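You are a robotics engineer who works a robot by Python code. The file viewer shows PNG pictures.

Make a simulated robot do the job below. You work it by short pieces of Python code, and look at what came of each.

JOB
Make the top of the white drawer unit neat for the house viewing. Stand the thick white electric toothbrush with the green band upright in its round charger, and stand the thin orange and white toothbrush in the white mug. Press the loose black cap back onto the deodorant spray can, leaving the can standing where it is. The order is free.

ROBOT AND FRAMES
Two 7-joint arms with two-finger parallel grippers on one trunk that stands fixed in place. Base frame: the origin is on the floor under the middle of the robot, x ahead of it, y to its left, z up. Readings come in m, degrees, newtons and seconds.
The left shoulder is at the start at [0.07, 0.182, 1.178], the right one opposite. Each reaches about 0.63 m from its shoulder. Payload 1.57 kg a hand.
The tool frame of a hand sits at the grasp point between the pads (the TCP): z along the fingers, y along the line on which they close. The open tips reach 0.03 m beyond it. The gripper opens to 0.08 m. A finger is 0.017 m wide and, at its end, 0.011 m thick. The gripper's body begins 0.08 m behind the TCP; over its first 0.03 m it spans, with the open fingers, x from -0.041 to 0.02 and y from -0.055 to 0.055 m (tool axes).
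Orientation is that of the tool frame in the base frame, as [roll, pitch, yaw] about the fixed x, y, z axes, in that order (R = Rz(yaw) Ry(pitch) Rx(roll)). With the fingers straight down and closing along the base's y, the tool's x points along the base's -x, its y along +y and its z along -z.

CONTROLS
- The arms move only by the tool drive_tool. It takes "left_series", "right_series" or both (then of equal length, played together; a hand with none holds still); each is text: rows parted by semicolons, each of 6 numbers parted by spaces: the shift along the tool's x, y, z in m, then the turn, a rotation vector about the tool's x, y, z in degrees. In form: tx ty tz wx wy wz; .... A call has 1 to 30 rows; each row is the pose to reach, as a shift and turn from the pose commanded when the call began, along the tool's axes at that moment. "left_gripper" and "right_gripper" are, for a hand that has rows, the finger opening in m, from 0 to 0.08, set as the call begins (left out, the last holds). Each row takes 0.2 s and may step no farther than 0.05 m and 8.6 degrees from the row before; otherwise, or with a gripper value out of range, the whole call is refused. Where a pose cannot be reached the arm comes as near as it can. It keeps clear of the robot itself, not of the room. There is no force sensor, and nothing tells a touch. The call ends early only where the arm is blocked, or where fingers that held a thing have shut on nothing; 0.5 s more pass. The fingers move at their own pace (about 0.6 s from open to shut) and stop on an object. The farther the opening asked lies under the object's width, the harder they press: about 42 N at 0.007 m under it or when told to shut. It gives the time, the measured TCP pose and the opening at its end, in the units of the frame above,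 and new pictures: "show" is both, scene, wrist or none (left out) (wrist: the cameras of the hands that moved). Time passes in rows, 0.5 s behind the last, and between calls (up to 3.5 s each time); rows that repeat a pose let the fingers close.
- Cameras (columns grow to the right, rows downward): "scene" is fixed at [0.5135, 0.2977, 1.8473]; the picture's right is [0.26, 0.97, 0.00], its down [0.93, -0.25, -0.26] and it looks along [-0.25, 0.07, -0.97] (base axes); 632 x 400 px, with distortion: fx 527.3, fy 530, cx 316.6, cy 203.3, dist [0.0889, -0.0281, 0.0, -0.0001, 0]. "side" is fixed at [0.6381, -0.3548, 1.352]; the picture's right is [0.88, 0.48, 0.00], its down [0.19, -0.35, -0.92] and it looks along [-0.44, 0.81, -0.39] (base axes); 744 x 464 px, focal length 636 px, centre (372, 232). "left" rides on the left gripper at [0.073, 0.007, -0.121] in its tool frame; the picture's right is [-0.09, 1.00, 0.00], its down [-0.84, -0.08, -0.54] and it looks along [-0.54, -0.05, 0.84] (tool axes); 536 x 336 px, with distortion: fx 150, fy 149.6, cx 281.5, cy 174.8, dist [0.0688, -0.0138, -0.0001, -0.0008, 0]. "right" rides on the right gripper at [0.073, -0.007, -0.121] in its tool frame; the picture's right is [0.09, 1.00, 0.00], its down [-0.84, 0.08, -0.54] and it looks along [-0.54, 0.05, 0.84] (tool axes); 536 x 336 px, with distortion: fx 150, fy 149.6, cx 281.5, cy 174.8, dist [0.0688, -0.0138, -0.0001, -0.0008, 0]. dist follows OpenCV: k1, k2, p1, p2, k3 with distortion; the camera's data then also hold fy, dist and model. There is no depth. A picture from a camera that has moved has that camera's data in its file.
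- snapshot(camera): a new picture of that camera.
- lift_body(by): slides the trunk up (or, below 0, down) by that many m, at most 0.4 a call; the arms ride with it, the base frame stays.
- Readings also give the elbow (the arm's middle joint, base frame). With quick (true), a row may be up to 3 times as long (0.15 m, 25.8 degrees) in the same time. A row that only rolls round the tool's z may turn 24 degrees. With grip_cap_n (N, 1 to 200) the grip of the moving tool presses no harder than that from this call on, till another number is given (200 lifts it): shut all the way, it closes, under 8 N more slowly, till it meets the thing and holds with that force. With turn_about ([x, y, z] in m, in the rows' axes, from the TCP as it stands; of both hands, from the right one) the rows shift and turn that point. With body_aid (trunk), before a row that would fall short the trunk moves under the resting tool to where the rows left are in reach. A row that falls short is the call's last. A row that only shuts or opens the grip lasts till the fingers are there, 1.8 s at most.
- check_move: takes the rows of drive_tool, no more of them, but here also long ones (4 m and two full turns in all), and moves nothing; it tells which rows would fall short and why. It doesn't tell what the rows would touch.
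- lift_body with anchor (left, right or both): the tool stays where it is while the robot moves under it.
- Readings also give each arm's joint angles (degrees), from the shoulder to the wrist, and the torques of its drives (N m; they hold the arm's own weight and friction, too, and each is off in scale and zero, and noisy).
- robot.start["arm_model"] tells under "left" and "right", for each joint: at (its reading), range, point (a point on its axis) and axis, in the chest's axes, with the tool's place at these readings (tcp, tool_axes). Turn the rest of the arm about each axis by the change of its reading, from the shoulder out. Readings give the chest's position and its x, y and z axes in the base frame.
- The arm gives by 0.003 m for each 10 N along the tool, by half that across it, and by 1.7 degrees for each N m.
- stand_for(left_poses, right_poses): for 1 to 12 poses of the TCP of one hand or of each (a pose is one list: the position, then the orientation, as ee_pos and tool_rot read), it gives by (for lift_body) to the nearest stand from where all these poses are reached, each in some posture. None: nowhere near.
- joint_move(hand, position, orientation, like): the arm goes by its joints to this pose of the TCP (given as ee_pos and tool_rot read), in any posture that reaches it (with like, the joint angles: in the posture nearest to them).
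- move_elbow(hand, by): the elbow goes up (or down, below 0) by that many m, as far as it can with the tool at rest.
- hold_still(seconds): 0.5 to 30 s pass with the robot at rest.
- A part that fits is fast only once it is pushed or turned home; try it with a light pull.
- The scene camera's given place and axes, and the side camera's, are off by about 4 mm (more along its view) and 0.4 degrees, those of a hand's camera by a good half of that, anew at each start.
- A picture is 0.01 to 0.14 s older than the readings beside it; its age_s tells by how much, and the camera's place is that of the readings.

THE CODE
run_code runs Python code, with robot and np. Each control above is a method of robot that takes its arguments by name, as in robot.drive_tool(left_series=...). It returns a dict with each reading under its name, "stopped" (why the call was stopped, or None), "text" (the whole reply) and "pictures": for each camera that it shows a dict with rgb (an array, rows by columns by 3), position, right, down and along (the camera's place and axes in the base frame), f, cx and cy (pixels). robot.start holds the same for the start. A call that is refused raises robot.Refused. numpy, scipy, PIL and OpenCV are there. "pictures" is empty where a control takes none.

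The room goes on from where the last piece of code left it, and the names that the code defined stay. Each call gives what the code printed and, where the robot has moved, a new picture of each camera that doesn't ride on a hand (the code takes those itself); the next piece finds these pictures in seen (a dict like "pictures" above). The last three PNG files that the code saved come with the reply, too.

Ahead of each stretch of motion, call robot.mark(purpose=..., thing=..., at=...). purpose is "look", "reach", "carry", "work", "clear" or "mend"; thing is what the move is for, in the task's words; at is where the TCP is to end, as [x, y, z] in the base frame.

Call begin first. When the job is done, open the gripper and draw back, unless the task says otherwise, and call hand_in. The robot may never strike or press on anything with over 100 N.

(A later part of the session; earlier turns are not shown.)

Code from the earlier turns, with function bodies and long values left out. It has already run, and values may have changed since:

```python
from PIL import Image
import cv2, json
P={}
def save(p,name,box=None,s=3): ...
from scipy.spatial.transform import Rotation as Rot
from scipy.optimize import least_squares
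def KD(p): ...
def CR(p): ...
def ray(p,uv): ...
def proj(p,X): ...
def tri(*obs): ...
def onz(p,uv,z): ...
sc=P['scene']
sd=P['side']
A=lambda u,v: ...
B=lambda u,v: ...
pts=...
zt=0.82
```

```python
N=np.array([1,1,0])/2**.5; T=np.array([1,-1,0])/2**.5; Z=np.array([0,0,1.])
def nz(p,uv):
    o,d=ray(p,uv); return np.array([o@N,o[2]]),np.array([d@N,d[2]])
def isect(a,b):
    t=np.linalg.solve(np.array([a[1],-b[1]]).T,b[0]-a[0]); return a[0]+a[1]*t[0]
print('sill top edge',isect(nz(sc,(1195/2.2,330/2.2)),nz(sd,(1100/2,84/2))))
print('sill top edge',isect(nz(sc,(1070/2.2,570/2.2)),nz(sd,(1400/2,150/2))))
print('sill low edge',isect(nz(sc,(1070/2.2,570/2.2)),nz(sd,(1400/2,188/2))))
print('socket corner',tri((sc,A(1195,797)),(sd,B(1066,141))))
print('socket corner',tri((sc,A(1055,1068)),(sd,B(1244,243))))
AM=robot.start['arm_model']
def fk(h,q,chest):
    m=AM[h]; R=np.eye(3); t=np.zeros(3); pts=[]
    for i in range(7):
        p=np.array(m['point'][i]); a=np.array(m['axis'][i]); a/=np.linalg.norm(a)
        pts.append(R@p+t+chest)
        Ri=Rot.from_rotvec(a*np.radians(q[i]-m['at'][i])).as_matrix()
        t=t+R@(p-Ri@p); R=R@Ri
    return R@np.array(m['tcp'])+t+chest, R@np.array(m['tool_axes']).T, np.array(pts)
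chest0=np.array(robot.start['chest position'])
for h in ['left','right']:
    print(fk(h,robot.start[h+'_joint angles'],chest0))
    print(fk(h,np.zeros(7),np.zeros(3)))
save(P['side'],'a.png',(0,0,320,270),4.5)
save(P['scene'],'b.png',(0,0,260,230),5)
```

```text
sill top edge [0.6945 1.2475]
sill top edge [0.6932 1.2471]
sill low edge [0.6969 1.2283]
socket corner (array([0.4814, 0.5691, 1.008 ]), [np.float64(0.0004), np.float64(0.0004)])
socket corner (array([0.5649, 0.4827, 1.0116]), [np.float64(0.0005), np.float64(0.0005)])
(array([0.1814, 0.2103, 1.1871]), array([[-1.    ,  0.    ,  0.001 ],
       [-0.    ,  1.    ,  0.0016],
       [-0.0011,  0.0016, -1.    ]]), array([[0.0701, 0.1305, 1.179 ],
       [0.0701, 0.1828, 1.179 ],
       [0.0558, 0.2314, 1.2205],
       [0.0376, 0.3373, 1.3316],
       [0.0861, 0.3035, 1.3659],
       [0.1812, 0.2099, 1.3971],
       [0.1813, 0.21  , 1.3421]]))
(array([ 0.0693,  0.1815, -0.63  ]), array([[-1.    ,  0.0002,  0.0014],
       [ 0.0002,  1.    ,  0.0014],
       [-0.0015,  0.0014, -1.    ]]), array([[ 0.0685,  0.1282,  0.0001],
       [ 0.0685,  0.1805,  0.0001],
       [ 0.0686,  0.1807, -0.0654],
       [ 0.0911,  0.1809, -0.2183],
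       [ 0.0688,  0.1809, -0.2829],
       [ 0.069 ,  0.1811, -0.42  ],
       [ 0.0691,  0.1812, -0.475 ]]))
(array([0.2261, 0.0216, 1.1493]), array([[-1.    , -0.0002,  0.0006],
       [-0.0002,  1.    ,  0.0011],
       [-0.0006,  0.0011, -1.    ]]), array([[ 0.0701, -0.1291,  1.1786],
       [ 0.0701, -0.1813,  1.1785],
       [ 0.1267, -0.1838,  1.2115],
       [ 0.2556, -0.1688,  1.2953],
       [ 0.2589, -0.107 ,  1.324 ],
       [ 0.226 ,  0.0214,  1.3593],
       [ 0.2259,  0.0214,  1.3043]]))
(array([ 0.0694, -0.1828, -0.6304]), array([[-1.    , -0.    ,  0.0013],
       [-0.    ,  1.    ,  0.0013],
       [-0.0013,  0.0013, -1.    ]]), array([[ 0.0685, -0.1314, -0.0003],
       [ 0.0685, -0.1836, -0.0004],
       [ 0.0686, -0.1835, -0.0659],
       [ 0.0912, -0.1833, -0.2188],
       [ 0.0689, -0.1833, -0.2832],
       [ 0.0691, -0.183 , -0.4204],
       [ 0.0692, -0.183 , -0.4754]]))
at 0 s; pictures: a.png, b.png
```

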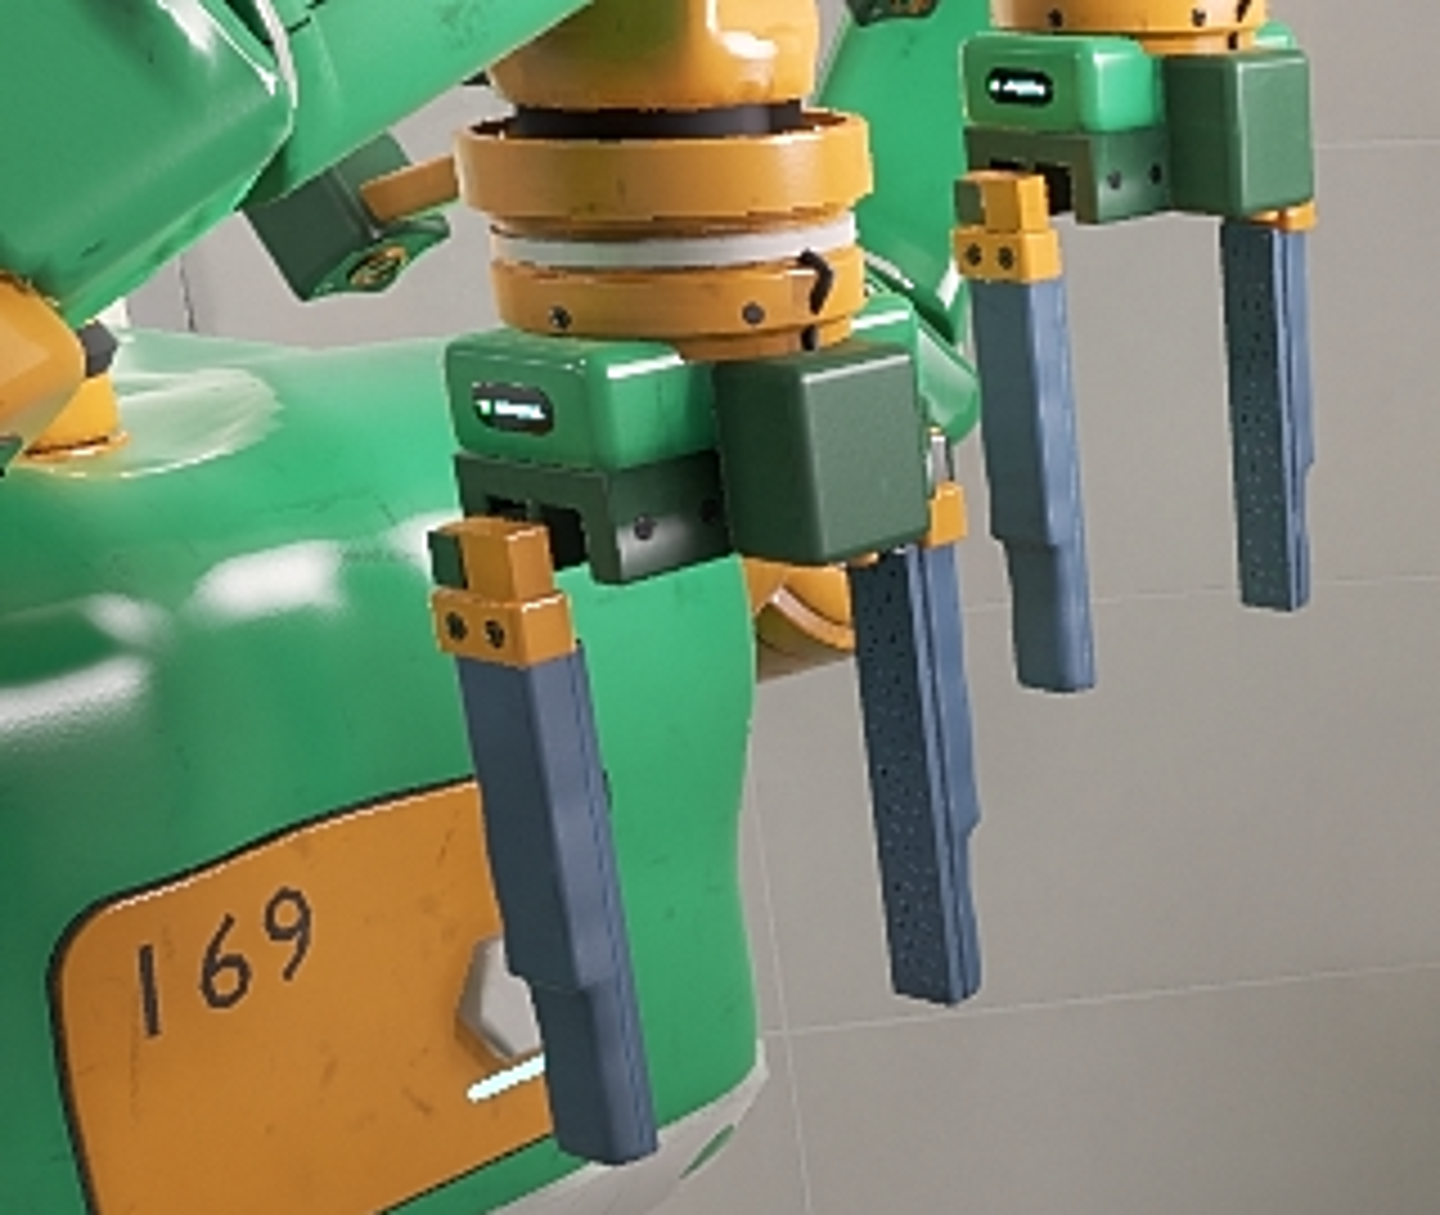

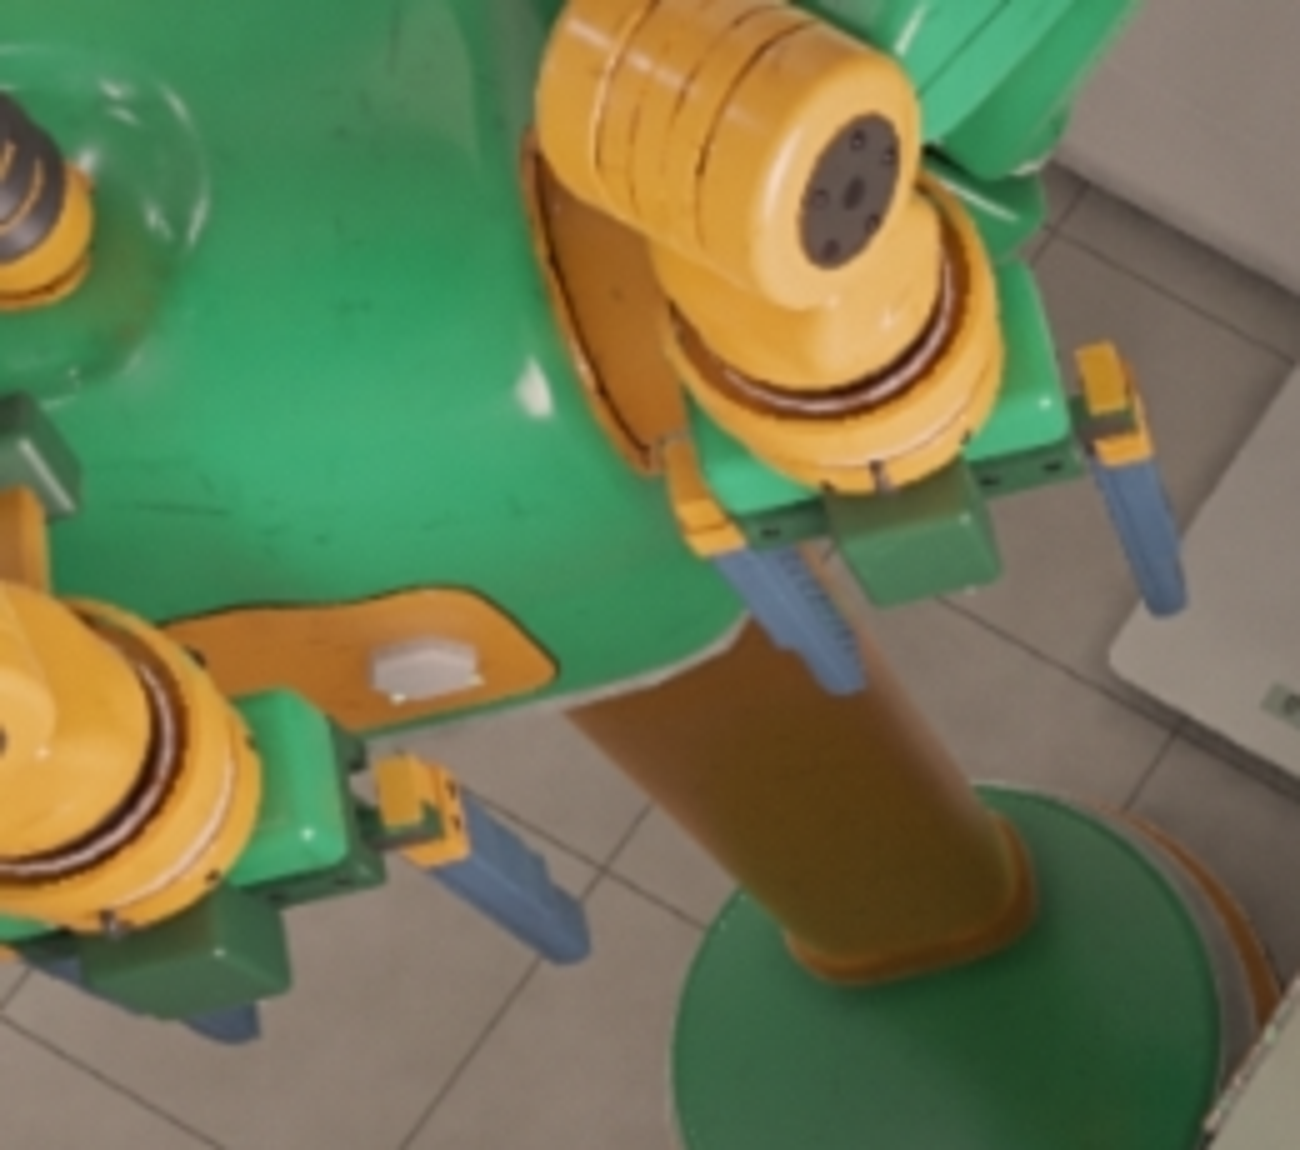

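```python
from scipy.spatial.transform import Slerp, RotationSpline
from scipy.interpolate import CubicSpline, PchipInterpolator
def Rt(yaw,tilt):
    # camera side (tool x) toward yaw; tilt>0 swings the fingers toward yaw (camera on top)
    y=np.radians(yaw);t=np.radians(tilt);h=np.array([np.cos(y),np.sin(y),0])
    z=np.sin(t)*h-np.cos(t)*Z; x=np.cos(t)*h+np.sin(t)*Z
    return np.array([x,np.cross(z,x),z]).T
def pose(r,h='left'): return np.array(r[h+'_ee_pos']),Rot.from_euler('xyz',r[h+'_tool_rot'],degrees=True).as_matrix()
def eul(R): return Rot.from_matrix(R).as_euler('xyz',degrees=True)
def ang(Ra,Rb): return np.degrees(Rot.from_matrix(Ra.T@Rb).magnitude())
def rows(path,start):
    p0,R0=start; out=[]
    for p,R in path:
        t=R0.T@(p-p0); w=Rot.from_matrix(R0.T@R).as_rotvec(degrees=True)
        out.append(' '.join('%.5f'%v for v in t)+' '+' '.join('%.3f'%v for v in w))
    return '; '.join(out)
def dense(W,n=400):
    # W: list of (x,y,z,yaw,tilt)
    W=np.array(W,float)
    d=[max(np.linalg.norm(b[:3]-a[:3])/0.04,np.hypot(b[3]-a[3],b[4]-a[4])/8,1e-3) for a,b in zip(W[:-1],W[1:])]
    s=np.r_[0,np.cumsum(d)]
    f=PchipInterpolator(s,W) if len(W)>2 else (lambda u: W[0]+np.outer(u/s[-1],W[1]-W[0]))
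    return [(w[:3],Rt(w[3],w[4])) for w in f(np.linspace(0,s[-1],n))]
def timed(D,vmax=0.04,wmax=8.0,ramp=2.0):
    c=np.r_[0,np.cumsum([max(np.linalg.norm(b[0]-a[0])/vmax,ang(a[1],b[1])/wmax,1e-9) for a,b in zip(D[:-1],D[1:])])]
    n=1
    while True:
        k=np.arange(n)+0.5; v=np.minimum(1,np.minimum((k+0.3)/ramp,(n-k+0.1)/ramp))
        if v.sum()>=c[-1]: break
        n+=1
    u=np.minimum(np.cumsum(v)/v.sum()*c[-1],c[-1])
    Ps=np.array([d[0] for d in D]); sl=Slerp(c,Rot.from_matrix([d[1] for d in D]))
    return [(np.array([np.interp(x,c,Ps[:,i]) for i in range(3)]),sl(x).as_matrix()) for x in u]
LIM=np.array(AM['left']['range'])
def ik(p,R,q0,chest=chest0):
    def f(q):
        pp,RR,_=fk('left',q,chest)
        return np.r_[(pp-p)*1000,Rot.from_matrix(R.T@RR).as_rotvec(degrees=True)*3,(q-q0)*0.02]
    s=least_squares(f,np.clip(q0,LIM[:,0]+.1,LIM[:,1]-.1),bounds=(LIM[:,0],LIM[:,1]))
    return s.x,np.linalg.norm(s.fun[:6])
def sim(path,q0,every=4):
    q=np.array(q0,float)
    for i,(p,R) in enumerate(path):
        q,e=ik(p,R,q)
        if i%every==0 or i==len(path)-1 or e>1:
            pts=fk('left',q,chest0)[2]; print(i,p.round(3),q.round(0),'el',pts[3].round(3),'wr',pts[5].round(3),'err %.1f'%e)
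    return q
cmd=pose(robot.start); q0=robot.start['left_joint angles']
capc=np.array([0.211,0.3444,0.844])
for yw in [-20,10]:
    Rg=Rt(yw,50); pre=capc-Rg[:,2]*0.08
    path=timed(dense([(*cmd[0],-180,0),(0.20,0.33,1.03,-90+yw/2,15),(*pre,yw,50)]))
    print(len(path)); q=sim(path,q0)
    print(robot.check_move(left_series=rows(path,cmd)))
```

```text
23
0 [0.185 0.218 1.18 ] [  20.  130.   29.  122.  -28.  103. -134.] el [0.038 0.342 1.327] wr [0.186 0.218 1.39 ] err 0.0
4 [0.196 0.273 1.118] [  31.  121.   -1.  128.  -45.   99. -114.] el [0.031 0.371 1.286] wr [0.209 0.282 1.327] err 0.0
8 [0.2   0.316 1.058] [  39.  124.  -34.  123.  -53.   86. -105.] el [0.015 0.372 1.277] wr [0.217 0.353 1.264] err 0.0
12 [0.198 0.34  1.003] [ 41. 126. -60. 117. -50.  69. -98.] el [0.006 0.371 1.271] wr [0.192 0.41  1.201] err 0.0
16 [0.184 0.356 0.953] [  50.  128.  -91.  112.  -37.   51. -102.] el [-0.02   0.369  1.253] wr [0.123 0.446 1.132] err 0.0
20 [0.161 0.365 0.907] [  76.  137. -127.  108.  -23.   40. -115.] el [-0.077  0.344  1.202] wr [0.028 0.434 1.054] err 0.0
22 [0.153 0.365 0.895] [  84.  143. -134.  106.  -21.   39. -119.] el [-0.096  0.326  1.18 ] wr [0.002 0.42  1.03 ] err 0.0
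{'stopped': None, 'text': 'every row is in reach', 'every row is in reach': '', 'pictures': {}}
27
0 [0.184 0.217 1.181] [  20.  130.   29.  122.  -28.  103. -134.] el [0.038 0.342 1.327] wr [0.185 0.217 1.391] err 0.0
4 [0.195 0.27  1.129] [  30.  122.    2.  127.  -42.  100. -114.] el [0.03  0.367 1.292] wr [0.205 0.276 1.339] err 0.0
8 [0.199 0.311 1.079] [  39.  125.  -28.  124.  -51.   90. -102.] el [0.012 0.368 1.281] wr [0.213 0.339 1.286] err 0.0
12 [0.2   0.33  1.031] [ 42. 129. -51. 122. -51.  73. -90.] el [-0.001  0.364  1.28 ] wr [0.196 0.384 1.234] err 0.0
16 [0.194 0.332 0.986] [ 46. 134. -74. 126. -48.  51. -79.] el [-0.023  0.355  1.279] wr [0.148 0.4   1.179] err 0.0
20 [0.179 0.333 0.944] [  56.  141. -105.  132.  -45.   26.  -78.] el [-0.062  0.338  1.261] wr [0.075 0.385 1.119] err 0.0
24 [0.158 0.334 0.905] [  70.  147. -140.  133.   44.   10. -172.] el [-0.101  0.314  1.221] wr [0.006 0.335 1.05 ] err 4.9
25 [0.153 0.334 0.898] [  73.  147. -145.  129.   45.   15. -172.] el [-0.104  0.312  1.212] wr [-0.006  0.335  1.036] err 15.3
26 [0.151 0.334 0.895] [  74.  147. -147.  127.   45.   17. -172.] el [-0.105  0.312  1.208] wr [-0.01   0.335  1.031] err 19.2
{'stopped': None, 'text': 'left hand would fall short: row 25, 26, 27 (row 25: joint 4 at its end (1 is at the shoulder); short by 0.006 m and 169.0 degrees; another posture of the arm reaches the last pose; with body_aid the robot looks for a place from which the rows are in reach)', 'left hand would fall short': 'row 25, 26, 27 (row 25: joint 4 at its end (1 is at the shoulder); short by 0.006 m and 169.0 degrees; another posture of the arm reaches the last pose; with body_aid the robot looks for a place from which the rows are in reach)', 'pictures': {}}
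at 0 s; pictures: scene, side
```

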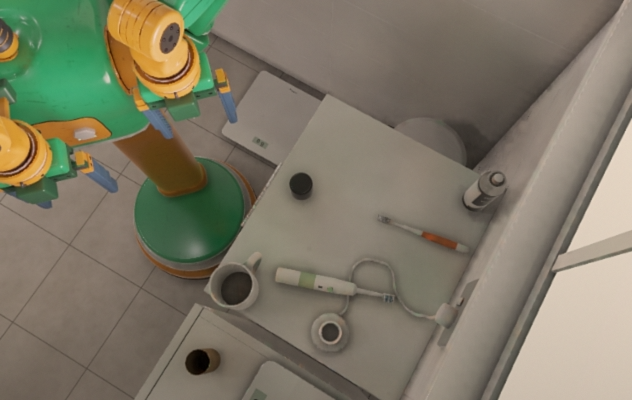

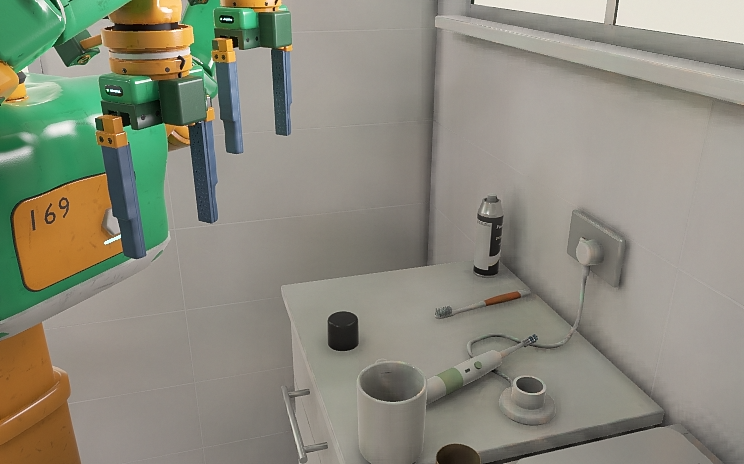

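```python
def allik(p,R,chest=chest0,n=60,seed=0):
    rng=np.random.default_rng(seed); S=[]
    mid=LIM.mean(1); half=(LIM[:,1]-LIM[:,0])/2
    for i in range(n):
        qi=rng.uniform(LIM[:,0],LIM[:,1])
        def f(q):
            pp,RR,_=fk('left',q,chest)
            return np.r_[(pp-p)*1000,Rot.from_matrix(R.T@RR).as_rotvec(degrees=True)*3,((q-mid)/half)**3*1.0]
        s=least_squares(f,qi,bounds=(LIM[:,0],LIM[:,1]),max_nfev=40)
        if np.linalg.norm(s.fun[:6])<1 and not any(np.abs(s.x-x).max()<35 for x in S): S.append(s.x)
    return sorted(S,key=lambda q:np.abs((q-mid)/half).max())
def keyp(G,yaw,tilt,back): 
    R=Rt(yaw,tilt); return np.array(G)-R[:,2]*back,R
keys={'cap-10':keyp(capc,-10,48,0.012),'cap20':keyp(capc,20,48,0.012),'cap45':keyp(capc,45,48,0.012),
'can':keyp((0.323,0.671,0.965),55,48,0.012),'thin':keyp((0.368,0.558,0.827),56,40,0.02),
'mug':keyp((0.375,0.178,0.92),100,-50,0.02),'el':keyp((0.403,0.312,0.835),66,-10,0.018),'ch':keyp((0.4965,0.327,0.895),5,80,0.018)}
import time
t=time.time()
for k,(p,R) in keys.items():
    print(k)
    for q in allik(p,R,n=10)[:5]: print('   ',q.round(0),fk('left',q,chest0)[2][3].round(3),fk('left',q,chest0)[2][5].round(3))
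print(time.time()-t)
```

```text
cap-10
    [-39.  -1.  63. 114.  78. -74. 109.] [-0.058  0.201  1.001] [0.049 0.373 0.993]
    [140.  79. 119. 114. -85. -60. -19.] [0.092 0.401 1.189] [0.048 0.373 0.993]
    [ -15.   -8.   83.  114. -117.   99.  -80.] [0.018 0.174 0.966] [0.049 0.373 0.992]
    [-12.  99. -85. 114.  92.  55. 161.] [0.075 0.402 1.192] [0.049 0.373 0.993]
cap20
    [-11.  91. -83. 131. -52. -72. -38.] [0.069 0.402 1.16 ] [0.056 0.288 0.993]
    [ -53.  -10.   42.  131. -132.   39.  -29.] [-0.094  0.159  1.035] [0.056 0.288 0.993]
    [-47. -17.  48. 131.  52. -46. 142.] [-0.075  0.136  1.021] [0.056 0.288 0.992]
    [  29.  -23.  124.  131. -145.  104.  -94.] [0.162 0.115 0.991] [0.056 0.288 0.993]
cap45
    [-24.  75. -56. 138. -29. -92. -49.] [0.052 0.39  1.107] [0.094 0.228 0.993]
can
    [  12.   91.  -37.   56. -104.   27.   38.] [0.089 0.401 1.175] [0.228 0.536 1.114]
    [ -12.   76.   18.   56. -124.   42.   27.] [0.082 0.396 1.13 ] [0.228 0.536 1.114]
    [ 83.  39. 105.  56. 130.  46. -61.] [0.224 0.337 1.154] [0.228 0.536 1.114]
    [ -22.   83.   14.   56.   65.  -35. -147.] [0.082 0.4   1.152] [0.228 0.536 1.114]
thin
    [  10.   64.  -23.   67.   31.  -45. -114.] [0.108 0.376 1.081] [0.285 0.435 1.003]
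    [ 62.  12. 106.  67. 143.  40. -48.] [0.252 0.249 1.075] [0.285 0.435 1.003]
    [  14.   68.  -34.   67. -146.   43.   71.] [0.111 0.38  1.092] [0.285 0.435 1.003]
mug
    [ 28.  60. -30.  85. -68.  74. 102.] [0.143 0.367 1.083] [0.344 0.351 1.068]
    [ 21.  50. -12.  85. 100. -85. -75.] [0.142 0.347 1.053] [0.344 0.352 1.068]
    [100.   3. 135.  85.  90.  94.  17.] [0.287 0.209 1.201] [0.344 0.351 1.068]
    [  98.    2.  133.   85.  -89.  -96. -163.] [0.288 0.205 1.196] [0.344 0.351 1.068]
    [ -64.  136.    4.   85. -151.  -53. -138.] [0.222 0.333 1.229] [0.344 0.351 1.068]
el
    [ 65.  46. -74.  46. -92.  80.  63.] [0.225 0.324 1.113] [0.419 0.348 1.06 ]
    [ 77.   3. 104.  46.  93.  81.  15.] [0.28  0.215 1.125] [0.419 0.348 1.06 ]
    [  81.   45. -114.   46.  -63.   68.   61.] [0.236 0.322 1.143] [0.419 0.348 1.06 ]
    [  52.   39.  -37.   46.   60.  -92. -120.] [0.221 0.31  1.083] [0.419 0.348 1.06 ]
    [  81.    4.  114.   46.  -97.  -76. -165.] [0.282 0.219 1.135] [0.419 0.348 1.06 ]
ch
    [ 13.  57. -50.  85. -68. -34. -46.] [0.114 0.356 1.052] [0.273 0.307 0.935]
    [  -3.   18.   12.   85. -106.   10.  -57.] [0.08  0.256 0.972] [0.273 0.307 0.935]
    [ -4.  33.  -6.  85. 109.   7. 106.] [0.079 0.301 0.994] [0.273 0.307 0.935]
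    [  60.  -14.  120.   85. -153.   80. -124.] [0.252 0.15  1.061] [0.273 0.307 0.935]
3.7733547687530518
at 0 s; pictures: none, as the robot has not moved
```

```python
def up(k,dz): return (k[0]+Z*dz,k[1])
for yw in [-30,-15,0]:
    ck=keyp(capc,yw,48,0.012)
    seq=[(np.array([0.22,0.33,1.03]),Rt(-90+yw/2,15)),up(ck,0.05),ck,up(ck,0.04),(np.array([0.28,0.5,0.98]),Rt(25,48)),up(keys['can'],0.05),keys['can'],up(keys['can'],0.05),up(keys['thin'],0.08),keys['thin'],up(keys['thin'],0.08),(np.array([0.37,0.38,0.97]),Rt(75,-5)),up(keys['mug'],0.11),keys['mug'],up(keys['el'],0.1),keys['el'],up(keys['el'],0.08),up(keys['ch'],0.05),keys['ch']]
    print(yw,robot.check_move(left_series=rows(seq,cmd))['text'])
for yw in [0,20,35]:
  for seed in [[-11,91,-83,131,-52,-72,-38],[-35,55,-55,131,-40,-55,-20],[-45,25,-20,131,-20,-40,30]]:
    pre=keyp(capc+Z*0.03,yw,48,0.05)
    q,e=ik(*pre,np.array(seed,float)); print(yw,q.round(0),round(e,2),fk('left',q,chest0)[2][[3,5]].round(3).tolist())
    print('     ',[fk('left',np.array(q0)*(1-s)+q*s,chest0)[0].round(2).tolist() for s in np.linspace(0,1,7)])
```

```text
-30 left hand would fall short: row 5, 6, 7, 8, 9, 10, 11, 12, 13, 14, 15, 16, 17, 18, 19 (row 5: joint 7 at its end (1 is at the shoulder); short by 0.106 m and 171.0 degrees; another posture of the arm reaches the last pose; with body_aid the robot looks for a place from which the rows are in reach)
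-15 left hand would fall short: row 5, 6, 7, 8, 9, 10, 11, 12, 13, 14, 15, 16, 17, 18, 19 (row 5: joint 7 at its end (1 is at the shoulder); short by 0.103 m and 171.0 degrees; another posture of the arm reaches the last pose; with body_aid the robot looks for a place from which the rows are in reach)
0 left hand would fall short: row 3, 5, 6, 7, 8, 9, 10, 11, 12, 13, 14, 15, 16, 17, 18, 19 (row 3: joint 3 at its end (1 is at the shoulder); short by 0.017 m and 0.0 degrees; another posture of the arm reaches the last pose; with body_aid the robot looks for a place from which the rows are in reach)
0 [-20. 110. -91. 131. -83. -71. -22.] 0.01 [[0.089, 0.395, 1.231], [0.018, 0.344, 1.048]]
      [[0.18, 0.21, 1.19], [0.27, 0.2, 1.13], [0.33, 0.23, 1.06], [0.34, 0.27, 0.98], [0.31, 0.3, 0.92], [0.25, 0.33, 0.89], [0.17, 0.34, 0.91]]
0 [-41. 111. -76. 131. -80. -78. -21.] 0.01 [[0.113, 0.394, 1.22], [0.018, 0.344, 1.048]]
      [[0.18, 0.21, 1.19], [0.27, 0.19, 1.13], [0.33, 0.21, 1.05], [0.34, 0.25, 0.97], [0.31, 0.29, 0.91], [0.25, 0.32, 0.89], [0.17, 0.34, 0.91]]
0 [-55. 113. -66. 131. -78. -84. -20.] 0.02 [[0.13, 0.392, 1.21], [0.018, 0.344, 1.048]]
      [[0.18, 0.21, 1.19], [0.27, 0.19, 1.12], [0.33, 0.2, 1.04], [0.35, 0.23, 0.96], [0.31, 0.28, 0.9], [0.25, 0.31, 0.88], [0.17, 0.34, 0.91]]
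20 [-17. 102. -91. 144. -63. -82. -34.] 3.97 [[0.076, 0.401, 1.2], [0.026, 0.282, 1.044]]
      [[0.18, 0.21, 1.19], [0.26, 0.18, 1.13], [0.32, 0.19, 1.06], [0.34, 0.21, 0.99], [0.32, 0.25, 0.93], [0.26, 0.29, 0.9], [0.18, 0.33, 0.91]]
20 [-41. 102. -70. 144. -62. -87. -32.] 3.97 [[0.093, 0.401, 1.194], [0.026, 0.282, 1.044]]
      [[0.18, 0.21, 1.19], [0.26, 0.18, 1.13], [0.32, 0.17, 1.06], [0.34, 0.19, 0.99], [0.32, 0.23, 0.93], [0.26, 0.28, 0.9], [0.18, 0.33, 0.91]]
20 [-58. 105. -55. 144. -61. -91. -29.] 3.97 [[0.109, 0.399, 1.188], [0.026, 0.282, 1.044]]
      [[0.18, 0.21, 1.19], [0.26, 0.17, 1.12], [0.32, 0.16, 1.05], [0.34, 0.17, 0.98], [0.32, 0.21, 0.92], [0.26, 0.27, 0.89], [0.18, 0.33, 0.91]]
35 [-17.  86. -85. 144. -53. -96. -40.] 22.78 [[0.061, 0.399, 1.144], [0.035, 0.241, 1.02]]
      [[0.18, 0.21, 1.19], [0.27, 0.17, 1.14], [0.33, 0.16, 1.08], [0.37, 0.19, 1.02], [0.35, 0.23, 0.95], [0.28, 0.28, 0.9], [0.18, 0.33, 0.89]]
35 [-42.  86. -60. 144. -54. -95. -41.] 22.78 [[0.055, 0.399, 1.145], [0.035, 0.241, 1.02]]
      [[0.18, 0.21, 1.19], [0.26, 0.16, 1.13], [0.33, 0.15, 1.08], [0.36, 0.16, 1.02], [0.35, 0.21, 0.95], [0.29, 0.27, 0.9], [0.18, 0.33, 0.89]]
35 [-63.  84. -37. 144. -54. -93. -42.] 22.78 [[0.046, 0.399, 1.147], [0.035, 0.241, 1.02]]
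      [[0.18, 0.21, 1.19], [0.26, 0.16, 1.13], [0.32, 0.13, 1.08], [0.36, 0.14, 1.01], [0.35, 0.19, 0.95], [0.29, 0.26, 0.9], [0.18, 0.33, 0.89]]
at 0 s; pictures: scene, side
```

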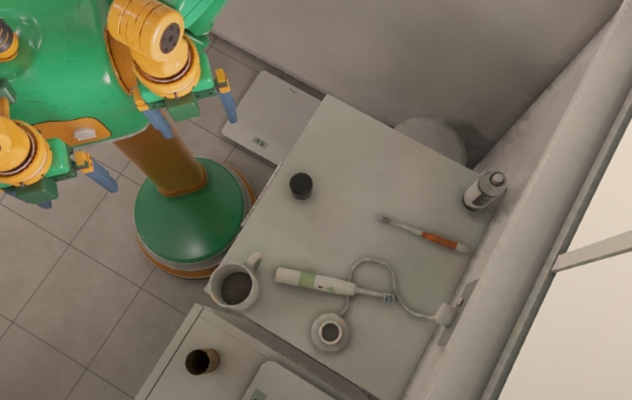

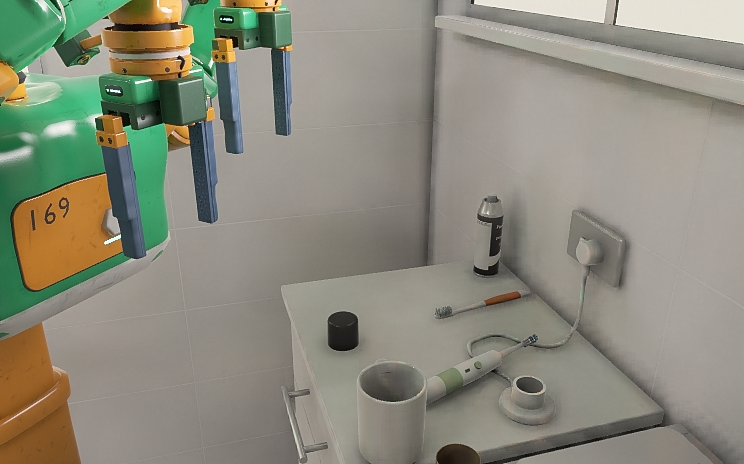

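```python
pre=keyp((0.368,0.558,0.84),56,40,0.11)
print(pre[0],eul(pre[1]))
TP=np.array([[0,0.05,0.03],[0,-0.05,0.03],[0.09,0,-0.12]])
for seed in [[10,64,-23,67,31,-45,-114],[20,80,-55,80,10,-45,-110],[40,85,-90,80,0,-45,-130]]:
    q,e=ik(*pre,np.array(seed,float)); print(q.round(0),round(e,2))
    for s in np.linspace(0,1,9):
        p,R,pts=fk('left',np.array(q0)*(1-s)+q*s,chest0); W=p+TP@R.T
        print('   ',p.round(3),R[:,2].round(2),'maxn %.3f minz %.3f'%((W@N).max(),W[:,2].min()),pts[3].round(2))
def kw(G,yaw,tilt,back=0): return (*keyp(G,yaw,tilt,back)[0],yaw,tilt)
W=[kw((0.368,0.558,0.84),56,40,0.11),kw((0.368,0.558,0.827),56,40,0.02),kw((0.36,0.53,0.90),56,35,0.02),kw((0.375,0.178,1.03),100,-50,0.02),kw((0.375,0.178,0.92),100,-50,0.02),kw((0.375,0.178,0.92),100,-50,0.12),kw((0.403,0.312,0.92),66,-10,0.018),kw((0.403,0.312,0.835),66,-10,0.018),kw((0.403,0.312,0.92),66,-10,0.018),kw((0.4965,0.327,0.94),5,80,0.018),kw((0.4965,0.327,0.895),5,80,0.018),kw((0.4965,0.327,0.91),5,80,0.1),kw(capc+Z*0.06,0,45,0.012),kw(capc,0,45,0.012),kw(capc+Z*0.05,0,45,0.012),kw((0.323,0.671,1.02),55,45,0.012),kw((0.323,0.671,0.965),55,45,0.012)]
q,e=ik(*pre,np.array([20,80,-55,80,10,-45,-110.]))
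sim(timed(dense(W,1000)),q);
```

```text
[0.3285 0.4994 0.9243] [180. -40.  56.]
[ -24.   61.   23.  106.   29.  -74. -117.] 0.02
    [0.181 0.21  1.187] [ 0.  0. -1.] maxn 0.312 minz 1.157 [0.04 0.34 1.33]
    [0.227 0.136 1.202] [ 0.1  -0.5  -0.86] maxn 0.278 minz 1.151 [0.06 0.36 1.31]
    [0.279 0.096 1.257] [ 0.23 -0.84 -0.49] maxn 0.265 minz 1.199 [0.07 0.38 1.28]
    [0.345 0.115 1.318] [ 0.44 -0.89 -0.05] maxn 0.325 minz 1.268 [0.09 0.39 1.25]
    [0.416 0.192 1.344] [ 0.71 -0.65  0.26] maxn 0.459 minz 1.312 [0.09 0.4  1.21]
    [0.471 0.305 1.305] [ 0.93 -0.23  0.3 ] maxn 0.597 minz 1.292 [0.09 0.4  1.18]
    [0.482 0.415 1.201] [0.98 0.21 0.05] maxn 0.686 minz 1.198 [0.08 0.4  1.14]
    [0.434 0.487 1.059] [ 0.78  0.5  -0.38] maxn 0.687 minz 1.044 [0.07 0.39 1.11]
    [0.328 0.499 0.924] [ 0.36  0.53 -0.77] maxn 0.614 minz 0.901 [0.05 0.38 1.08]
[ 24.  96. -55. 106.  39. -53. -84.] 0.01
    [0.181 0.21  1.187] [ 0.  0. -1.] maxn 0.312 minz 1.157 [0.04 0.34 1.33]
    [0.222 0.155 1.193] [ 0.08 -0.44 -0.89] maxn 0.282 minz 1.144 [0.04 0.35 1.32]
    [0.278 0.129 1.225] [ 0.24 -0.74 -0.62] maxn 0.279 minz 1.168 [0.05 0.36 1.3 ]
    [0.348 0.148 1.255] [ 0.49 -0.81 -0.32] maxn 0.367 minz 1.206 [0.05 0.37 1.28]
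    [0.417 0.211 1.257] [ 0.76 -0.64 -0.11] maxn 0.487 minz 1.224 [0.06 0.38 1.27]
    [0.464 0.301 1.213] [ 0.94 -0.31 -0.1 ] maxn 0.598 minz 1.197 [0.06 0.39 1.25]
    [0.469 0.393 1.127] [ 0.96  0.06 -0.28] maxn 0.664 minz 1.117 [0.07 0.4  1.23]
    [0.422 0.463 1.02 ] [ 0.76  0.36 -0.55] maxn 0.662 minz 0.996 [0.07 0.4  1.21]
    [0.328 0.499 0.924] [ 0.36  0.53 -0.77] maxn 0.614 minz 0.901 [0.08 0.4  1.19]
[ 53.  95. -81. 106.  39. -55. -87.] 0.01
    [0.181 0.21  1.187] [ 0.  0. -1.] maxn 0.312 minz 1.157 [0.04 0.34 1.33]
    [0.223 0.16  1.197] [ 0.11 -0.46 -0.88] maxn 0.285 minz 1.147 [0.04 0.35 1.31]
    [0.281 0.142 1.233] [ 0.31 -0.75 -0.59] maxn 0.290 minz 1.176 [0.03 0.37 1.3 ]
    [0.349 0.172 1.267] [ 0.57 -0.78 -0.26] maxn 0.387 minz 1.218 [0.04 0.38 1.28]
    [0.412 0.244 1.27 ] [ 0.82 -0.58 -0.04] maxn 0.508 minz 1.238 [0.04 0.39 1.25]
    [0.453 0.336 1.223] [ 0.97 -0.23 -0.04] maxn 0.615 minz 1.208 [0.05 0.39 1.23]
    [0.456 0.42  1.131] [ 0.96  0.13 -0.24] maxn 0.672 minz 1.121 [0.05 0.4  1.21]
    [0.413 0.476 1.02 ] [ 0.75  0.39 -0.54] maxn 0.663 minz 0.996 [0.06 0.4  1.2 ]
    [0.328 0.499 0.924] [ 0.36  0.53 -0.77] maxn 0.614 minz 0.901 [0.07 0.4  1.18]
0 [0.333 0.506 0.911] [ 24.  93. -56. 101.  38. -51. -85.] el [0.085 0.402 1.178] wr [0.257 0.395 1.072] err 0.0
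4 [0.354 0.526 0.908] [  31.   86.  -54.   86.   49.  -52. -104.] el [0.099 0.399 1.156] wr [0.285 0.423 1.078] err 0.0
8 [0.358 0.412 0.981] [  55.   72.  -42.   85.   70. -101. -108.] el [0.147 0.386 1.146] wr [0.346 0.383 1.188] err 0.0
12 [0.365 0.307 1.015] [  63.   60.  -36.   75.   88. -114.  -86.] el [0.186 0.365 1.14 ] wr [0.374 0.375 1.214] err 0.0
16 [0.371 0.207 1.04 ] [ 44.  62. -23.  89. 112. -93. -61.] el [0.161 0.372 1.115] wr [0.351 0.357 1.185] err 0.0
20 [0.369 0.212 0.951] [ 25.  60. -21.  84. 111. -81. -77.] el [0.138 0.369 1.084] wr [0.341 0.37  1.086] err 0.0
24 [0.373 0.295 0.988] [  54.   58.  -30.   59.   98. -108.  -92.] el [0.184 0.361 1.121] wr [0.374 0.423 1.155] err 0.0
28 [0.4   0.313 0.956] [  65.   49.  -45.   57.   75. -107. -108.] el [0.219 0.337 1.129] wr [0.418 0.359 1.16 ] err 0.0
32 [0.404 0.315 0.899] [  59.   46.  -48.   55.   72.  -96. -113.] el [0.217 0.33  1.108] wr [0.419 0.348 1.106] err 0.0
36 [0.421 0.317 0.941] [  60.   52.  -52.   82.   61.  -98. -107.] el [0.206 0.344 1.118] wr [0.399 0.289 1.148] err 0.0
40 [0.442 0.32  0.942] [  51.   61.  -58.  107.   37.  -83. -103.] el [0.174 0.364 1.112] wr [0.341 0.25  1.112] err 0.0
44 [0.464 0.323 0.943] [ 35.  70. -63. 113.  -3. -56. -88.] el [0.132 0.381 1.109] wr [0.287 0.269 1.041] err 0.0
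48 [0.475 0.325 0.9  ] [ 21.  61. -63.  86. -65. -40. -43.] el [0.124 0.364 1.067] wr [0.269 0.307 0.937] err 0.0
52 [0.323 0.325 0.926] [  1.  93. -75. 125. -66. -64. -38.] el [0.076 0.402 1.167] wr [0.124 0.311 0.992] err 0.0
56 [0.203 0.344 0.891] [-10. 111. -87. 131. -74. -56. -25.] el [0.081 0.395 1.234] wr [0.054 0.344 1.04 ] err 0.0
60 [0.219 0.389 0.949] [ -8. 130. -86. 135. -76. -51.  -6.] el [0.089 0.365 1.3  ] wr [0.071 0.369 1.098] err 0.0
64 [0.269 0.529 0.999] [ -8. 135. -70. 109. -73. -25.  33.] el [0.097 0.351 1.318] wr [0.143 0.451 1.147] err 0.0
68 [0.318 0.664 1.017] [ -60.  132.  -56.   54. -105.  -28.  124.] el [0.191 0.357 1.236] wr [0.233 0.542 1.165] err 0.0
70 [0.318 0.664 0.973] [ -66.  126.  -44.   51. -105.  -22.  118.] el [0.184 0.368 1.212] wr [0.233 0.542 1.122] err 0.0
at 0 s; pictures: none, as the robot has not moved
```

```python
def seqW(W): return [(np.array(w[:3]),Rt(w[3],w[4])) for w in W]
G1=(0.368,0.558,0.827)
tail=lambda yc,al:[kw((0.403,0.312,0.92),66,-al,0.018),kw((0.403,0.312,0.835),66,-al,0.018),kw((0.403,0.312,0.92),66,-al,0.018),kw((0.4965,0.327,0.94),yc,90-al,0.018),kw((0.4965,0.327,0.895),yc,90-al,0.018)]
Va=[(0.24,0.32,1.08,-60,10),kw((0.368,0.558,0.84),56,40,0.11),kw(G1,56,40,0.02),kw((0.36,0.53,0.90),56,35,0.02),kw((0.375,0.178,1.03),100,-50,0.02),kw((0.375,0.178,0.92),100,-50,0.02)]
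Vb=[kw((0.368,0.558,0.84),236,-35,0.11),kw(G1,236,-35,0.02),kw((0.36,0.53,0.90),236,-35,0.02),kw((0.375,0.178,1.03),310,55,0.02),kw((0.375,0.178,0.92),310,55,0.02)]
for nm,V in [('a',Va),('b',Vb)]:
    print(nm,robot.check_move(left_series=rows(seqW(V+tail(5,10)),cmd))['text'])
print(robot.check_move(left_series=rows(seqW([(0.29,0.27,1.08,-60,0)]+tail(5,10)),cmd))['text'])
HP=np.array([[0,0.05,0.03],[0,-0.05,0.03],[0,0.055,-0.08],[0,-0.055,-0.08],[0.09,0,-0.12]])
def evalj(q):
    L=0;prev=None;cr=cm=cs=9
    for s in np.linspace(0,1,25):
        p,R,pts=fk('left',np.array(q0)*(1-s)+q*s,chest0); W=p+HP@R.T
        if prev is not None: L+=np.linalg.norm(p-prev)
        prev=p
        cr=min(cr,(np.hypot(np.hypot(W[:,0]-0.228,W[:,1]-0.023),np.maximum(0,1.12-W[:,2]))-0.055).min())
        cm=min(cm,np.hypot(np.maximum(0,np.hypot(W[:,0]-0.375,W[:,1]-0.178)-0.06),np.maximum(0,W[:,2]-0.915)).min())
        cs=min(cs,np.hypot(np.maximum(0,0.693-W@N),np.maximum(0,np.abs(W[:,2]-1.236)-0.015)).min(),(0.755-W@N).min())
    return np.array([L,cr,cm,cs]).round(3)
for G,yw,tl in [((0.328,0.499,0.93),56,40),((0.31,0.47,0.95),45,45),((0.31,0.47,0.96),30,45),((0.30,0.47,0.98),15,45),((0.30,0.47,0.98),30,60)]:
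    for seed in [[24,96,-55,106,0,-53,-84],[60,100,-100,106,0,-53,-84]]:
        q,e=ik(np.array(G),Rt(yw,tl),np.array(seed,float)); print(G,yw,tl,q.round(0),round(e,1),evalj(q))
```

```text
a left hand would fall short: row 2, 3, 4, 5, 6, 7, 8, 9, 10, 11 (row 2: joint 7 at its end (1 is at the shoulder); short by 0.114 m and 109.0 degrees; another posture of the arm reaches the last pose; with body_aid the robot looks for a place from which the rows are in reach)
b left hand would fall short: row 6, 7, 8, 9 (row 6: joint 7 at its end (1 is at the shoulder); short by 0.07 m and 127.0 degrees; another posture of the arm reaches the last pose; with body_aid the robot looks for a place from which the rows are in reach)
left hand would fall short: row 2, 3, 4, 5, 6 (row 2: joint 1, 7 at its end (1 is at the shoulder); short by 0.078 m and 96.0 degrees; another posture of the arm reaches the last pose; with body_aid the robot looks for a place from which the rows are in reach)
(0.328, 0.499, 0.93) 56 40 [ 25.  97. -55. 106.  40. -54. -84.] 0.0 [0.828 0.015 0.204 0.073]
(0.328, 0.499, 0.93) 56 40 [ 67.  96. -93. 106.  40. -57. -89.] 0.0 [0.816 0.027 0.204 0.049]
(0.31, 0.47, 0.95) 45 45 [ 24. 110. -64. 123.  23. -46. -70.] 0.0 [0.679 0.024 0.168 0.142]
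(0.31, 0.47, 0.95) 45 45 [ 63. 107. -93. 123.  27. -52. -86.] 0.0 [0.702 0.029 0.187 0.102]
(0.31, 0.47, 0.96) 30 45 [ 26. 117. -71. 120.  13. -24. -72.] 0.0 [0.591 0.037 0.145 0.153]
(0.31, 0.47, 0.96) 30 45 [ 50. 115. -86. 120.  29. -29. -97.] 0.0 [0.643 0.03  0.185 0.13 ]
(0.3, 0.47, 0.98) 15 45 [ 33. 123. -78. 113.   6.  -1. -78.] 0.0 [0.512 0.05  0.148 0.161]
(0.3, 0.47, 0.98) 15 45 [ 33. 123. -78. 113.   7.  -1. -79.] 0.0 [0.514 0.05  0.148 0.161]
(0.3, 0.47, 0.98) 30 60 [ 38. 118. -90. 127. -28. -38. -44.] 0.0 [0.513 0.061 0.138 0.158]
(0.3, 0.47, 0.98) 30 60 [  70.  121. -109.  127.  -12.  -32.  -71.] 0.0 [0.525 0.059 0.186 0.148]
at 0 s; pictures: scene, side
```

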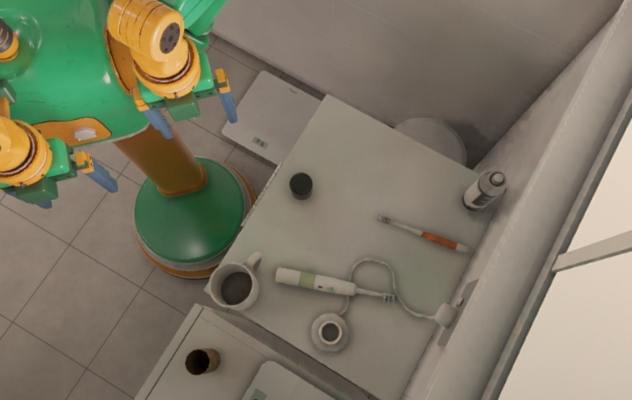

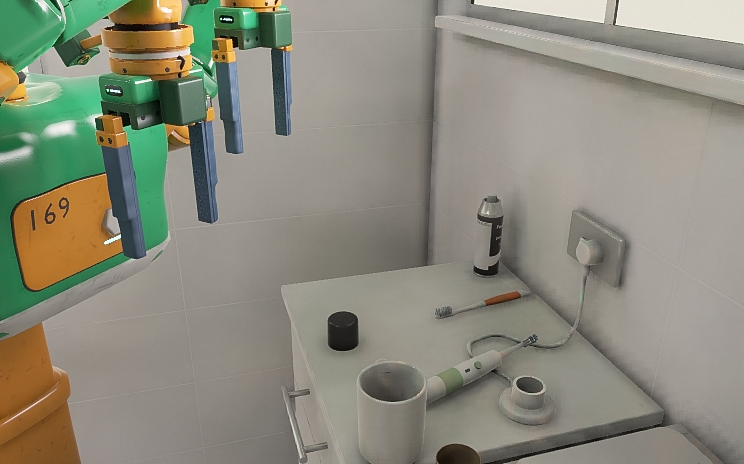

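```python
p1=np.array([0.305,0.472,0.945]);R1=Rt(36,52)
q,e=ik(p1,R1,np.array([38,105,-75,120,-5,-40,-60.]))
ev=evalj(q);print(q.round(0),e,ev)
assert ev[1]>0.035 and ev[2]>0.08 and ev[3]>0.08
robot.mark(purpose='reach',thing='thin orange and white toothbrush',at=[0.361,0.547,0.843])
r=robot.joint_move(hand='left',position=p1.tolist(),orientation=eul(R1).tolist(),like=q.tolist())
print(r['text'])
cmd=(p1,R1)
H={'start':P['left'],'rstart':P['right']};S={'start':(P['scene'],P['side'],robot.start)}
def snap(name):
    rr=robot.snapshot(camera='left');H[name]=rr['pictures']['left']
    S[name]=(robot.snapshot(camera='scene')['pictures']['scene'],robot.snapshot(camera='side')['pictures']['side'],r)
    return H[name]
save(snap('p1'),'a.png',None,2.7)
```

```text
[ 34. 111. -83. 123.  -6. -40. -57.] 0.0029558080872524994 [0.589 0.049 0.142 0.15 ]
time: 3.5
left_ee_pos: [0.3045, 0.471, 0.9447]
left_tool_rot: [-179.7, -51.7, 35.9]
left_grip_width: 0.0801
left_joint angles: [30.0, 112.0, -79.8, 123.7, -6.0, -40.2, -55.1]
left_joint torques: [1.48, 6.17, 3.07, -0.44, -0.34, -0.54, -0.03]
left_elbow: [0.0418, 0.3925, 1.2337]
right_ee_pos: [0.2281, 0.0228, 1.1483]
right_tool_rot: [180.0, -0.1, -179.9]
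right_grip_width: 0.0802
right_joint angles: [120.2, 2.4, -69.6, 96.7, -56.2, 105.1, -75.6]
right_joint torques: [3.98, 1.65, 2.69, -1.23, 0.03, -0.01, 0.0]
right_elbow: [0.2552, -0.1676, 1.2955]
trunk travel left (down, up): [-0.816, 0.124]
chest position: [0.0024, 0.0032, 1.1772]
chest axes: [[1.0, 0.0, -0.0014], [0.0, 1.0, -0.0021], [0.0014, 0.0021, 1.0]]
at 4 s; pictures: scene, side, a.png
```

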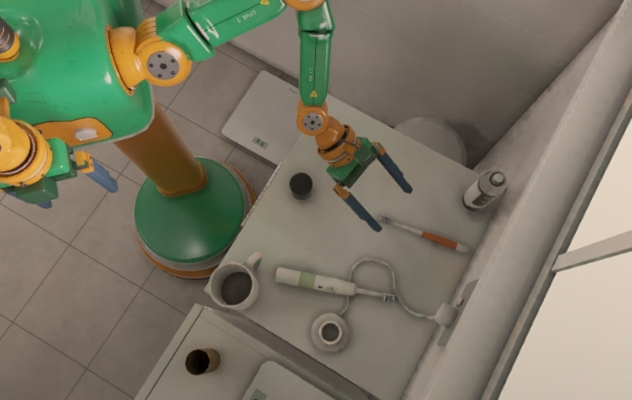

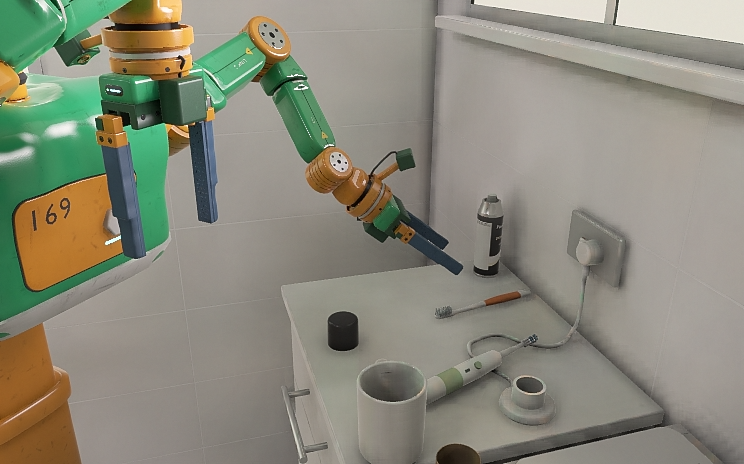

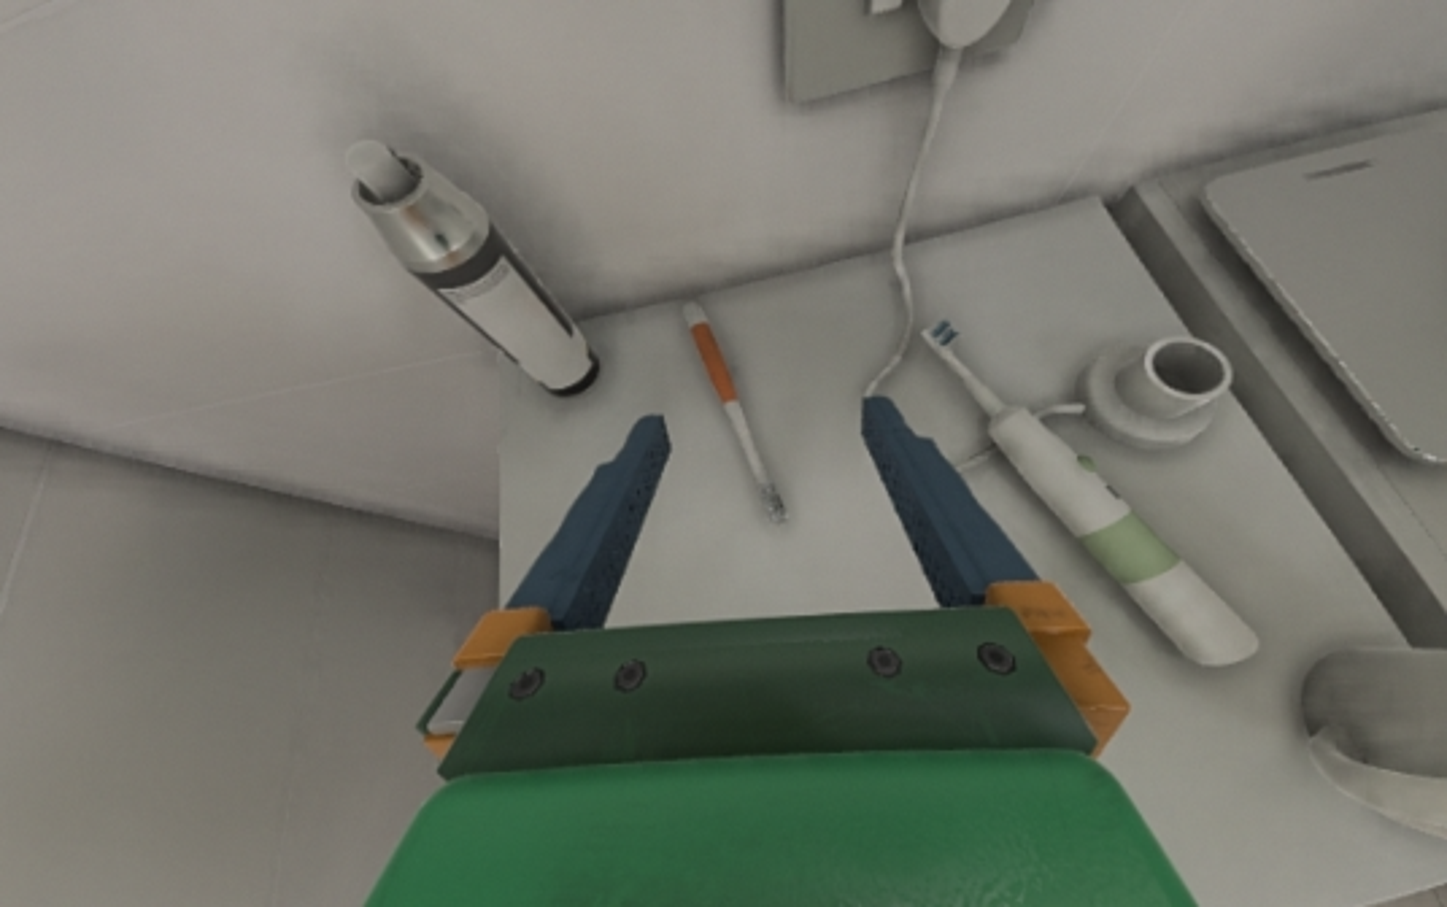

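```python
print(robot.check_move(left_series=rows(seqW(W),cmd))['text'])
C=lambda u,v:(u/2.7-0.5,v/2.7-0.5)
for k,uv in {'nozzle':C(367,159),'chtop':C(1188,368),'or_l':C(730,401),'or_r':C(699,324),'ebrist':C(946,331)}.items():
    print(k,*tri((sc,pts[k][0]),(sd,pts[k][1]),(H['p1'],uv)))
def view(p,box,s,marks=(),curves=(),gain=None):
    x0,y0,x1,y1=box
    im=p['rgb'][y0:y1,x0:x1].astype(np.float32)
    lo,hi=np.percentile(im,0.5),np.percentile(im,99.8)
    im=np.clip((im-lo)/(hi-lo)*255,0,255).astype(np.uint8)
    im=cv2.resize(im,None,fx=s,fy=s,interpolation=cv2.INTER_CUBIC)
    f=lambda uv:((uv-np.array([x0,y0])+0.5)*s)
    for X in marks:
        c=f(proj(p,X)[0]); cv2.drawMarker(im,(int(c[0]),int(c[1])),(255,0,0),cv2.MARKER_CROSS,9,1)
    for cu in curves:
        for c in f(proj(p,cu)): cv2.circle(im,(int(c[0]),int(c[1])),1,(255,0,0),-1)
    return im
def tips(r,h='left'):
    p,R=pose(r,h);w=r[h+'_grip_width']/2
    return [p+R@np.array([x,sy*(w+dy),0.03]) for sy in(-1,1) for x in(-.0085,.0085) for dy in (0,0.011)]
def put(name,*ims):
    h=max(i.shape[0] for i in ims)
    Image.fromarray(np.hstack([np.pad(i,((0,h-i.shape[0]),(0,0),(0,0))) for i in ims])).save(name)
put('a.png',view(H['p1'],(210,100,370,210),9,tips(r)))
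put('b.png',view(S['p1'][0],(350,170,430,240),9,tips(r)),view(S['p1'][1],(410,220,480,290),9,tips(r)))
put('c.png',view(sd,(110,110,310,270),7,tips(robot.start)+tips(robot.start,'right')))
```

```text
every row is in reach
Traceback (most recent call last):
  File "code11", line 5, in <module>
    print(k,*tri((sc,pts[k][0]),(sd,pts[k][1]),(H['p1'],uv)))
                     ~~~^^^
IndexError: only integers, slices (`:`), ellipsis (`...`), numpy.newaxis (`None`) and integer or boolean arrays are valid indices
at 4 s; pictures: scene, side
```

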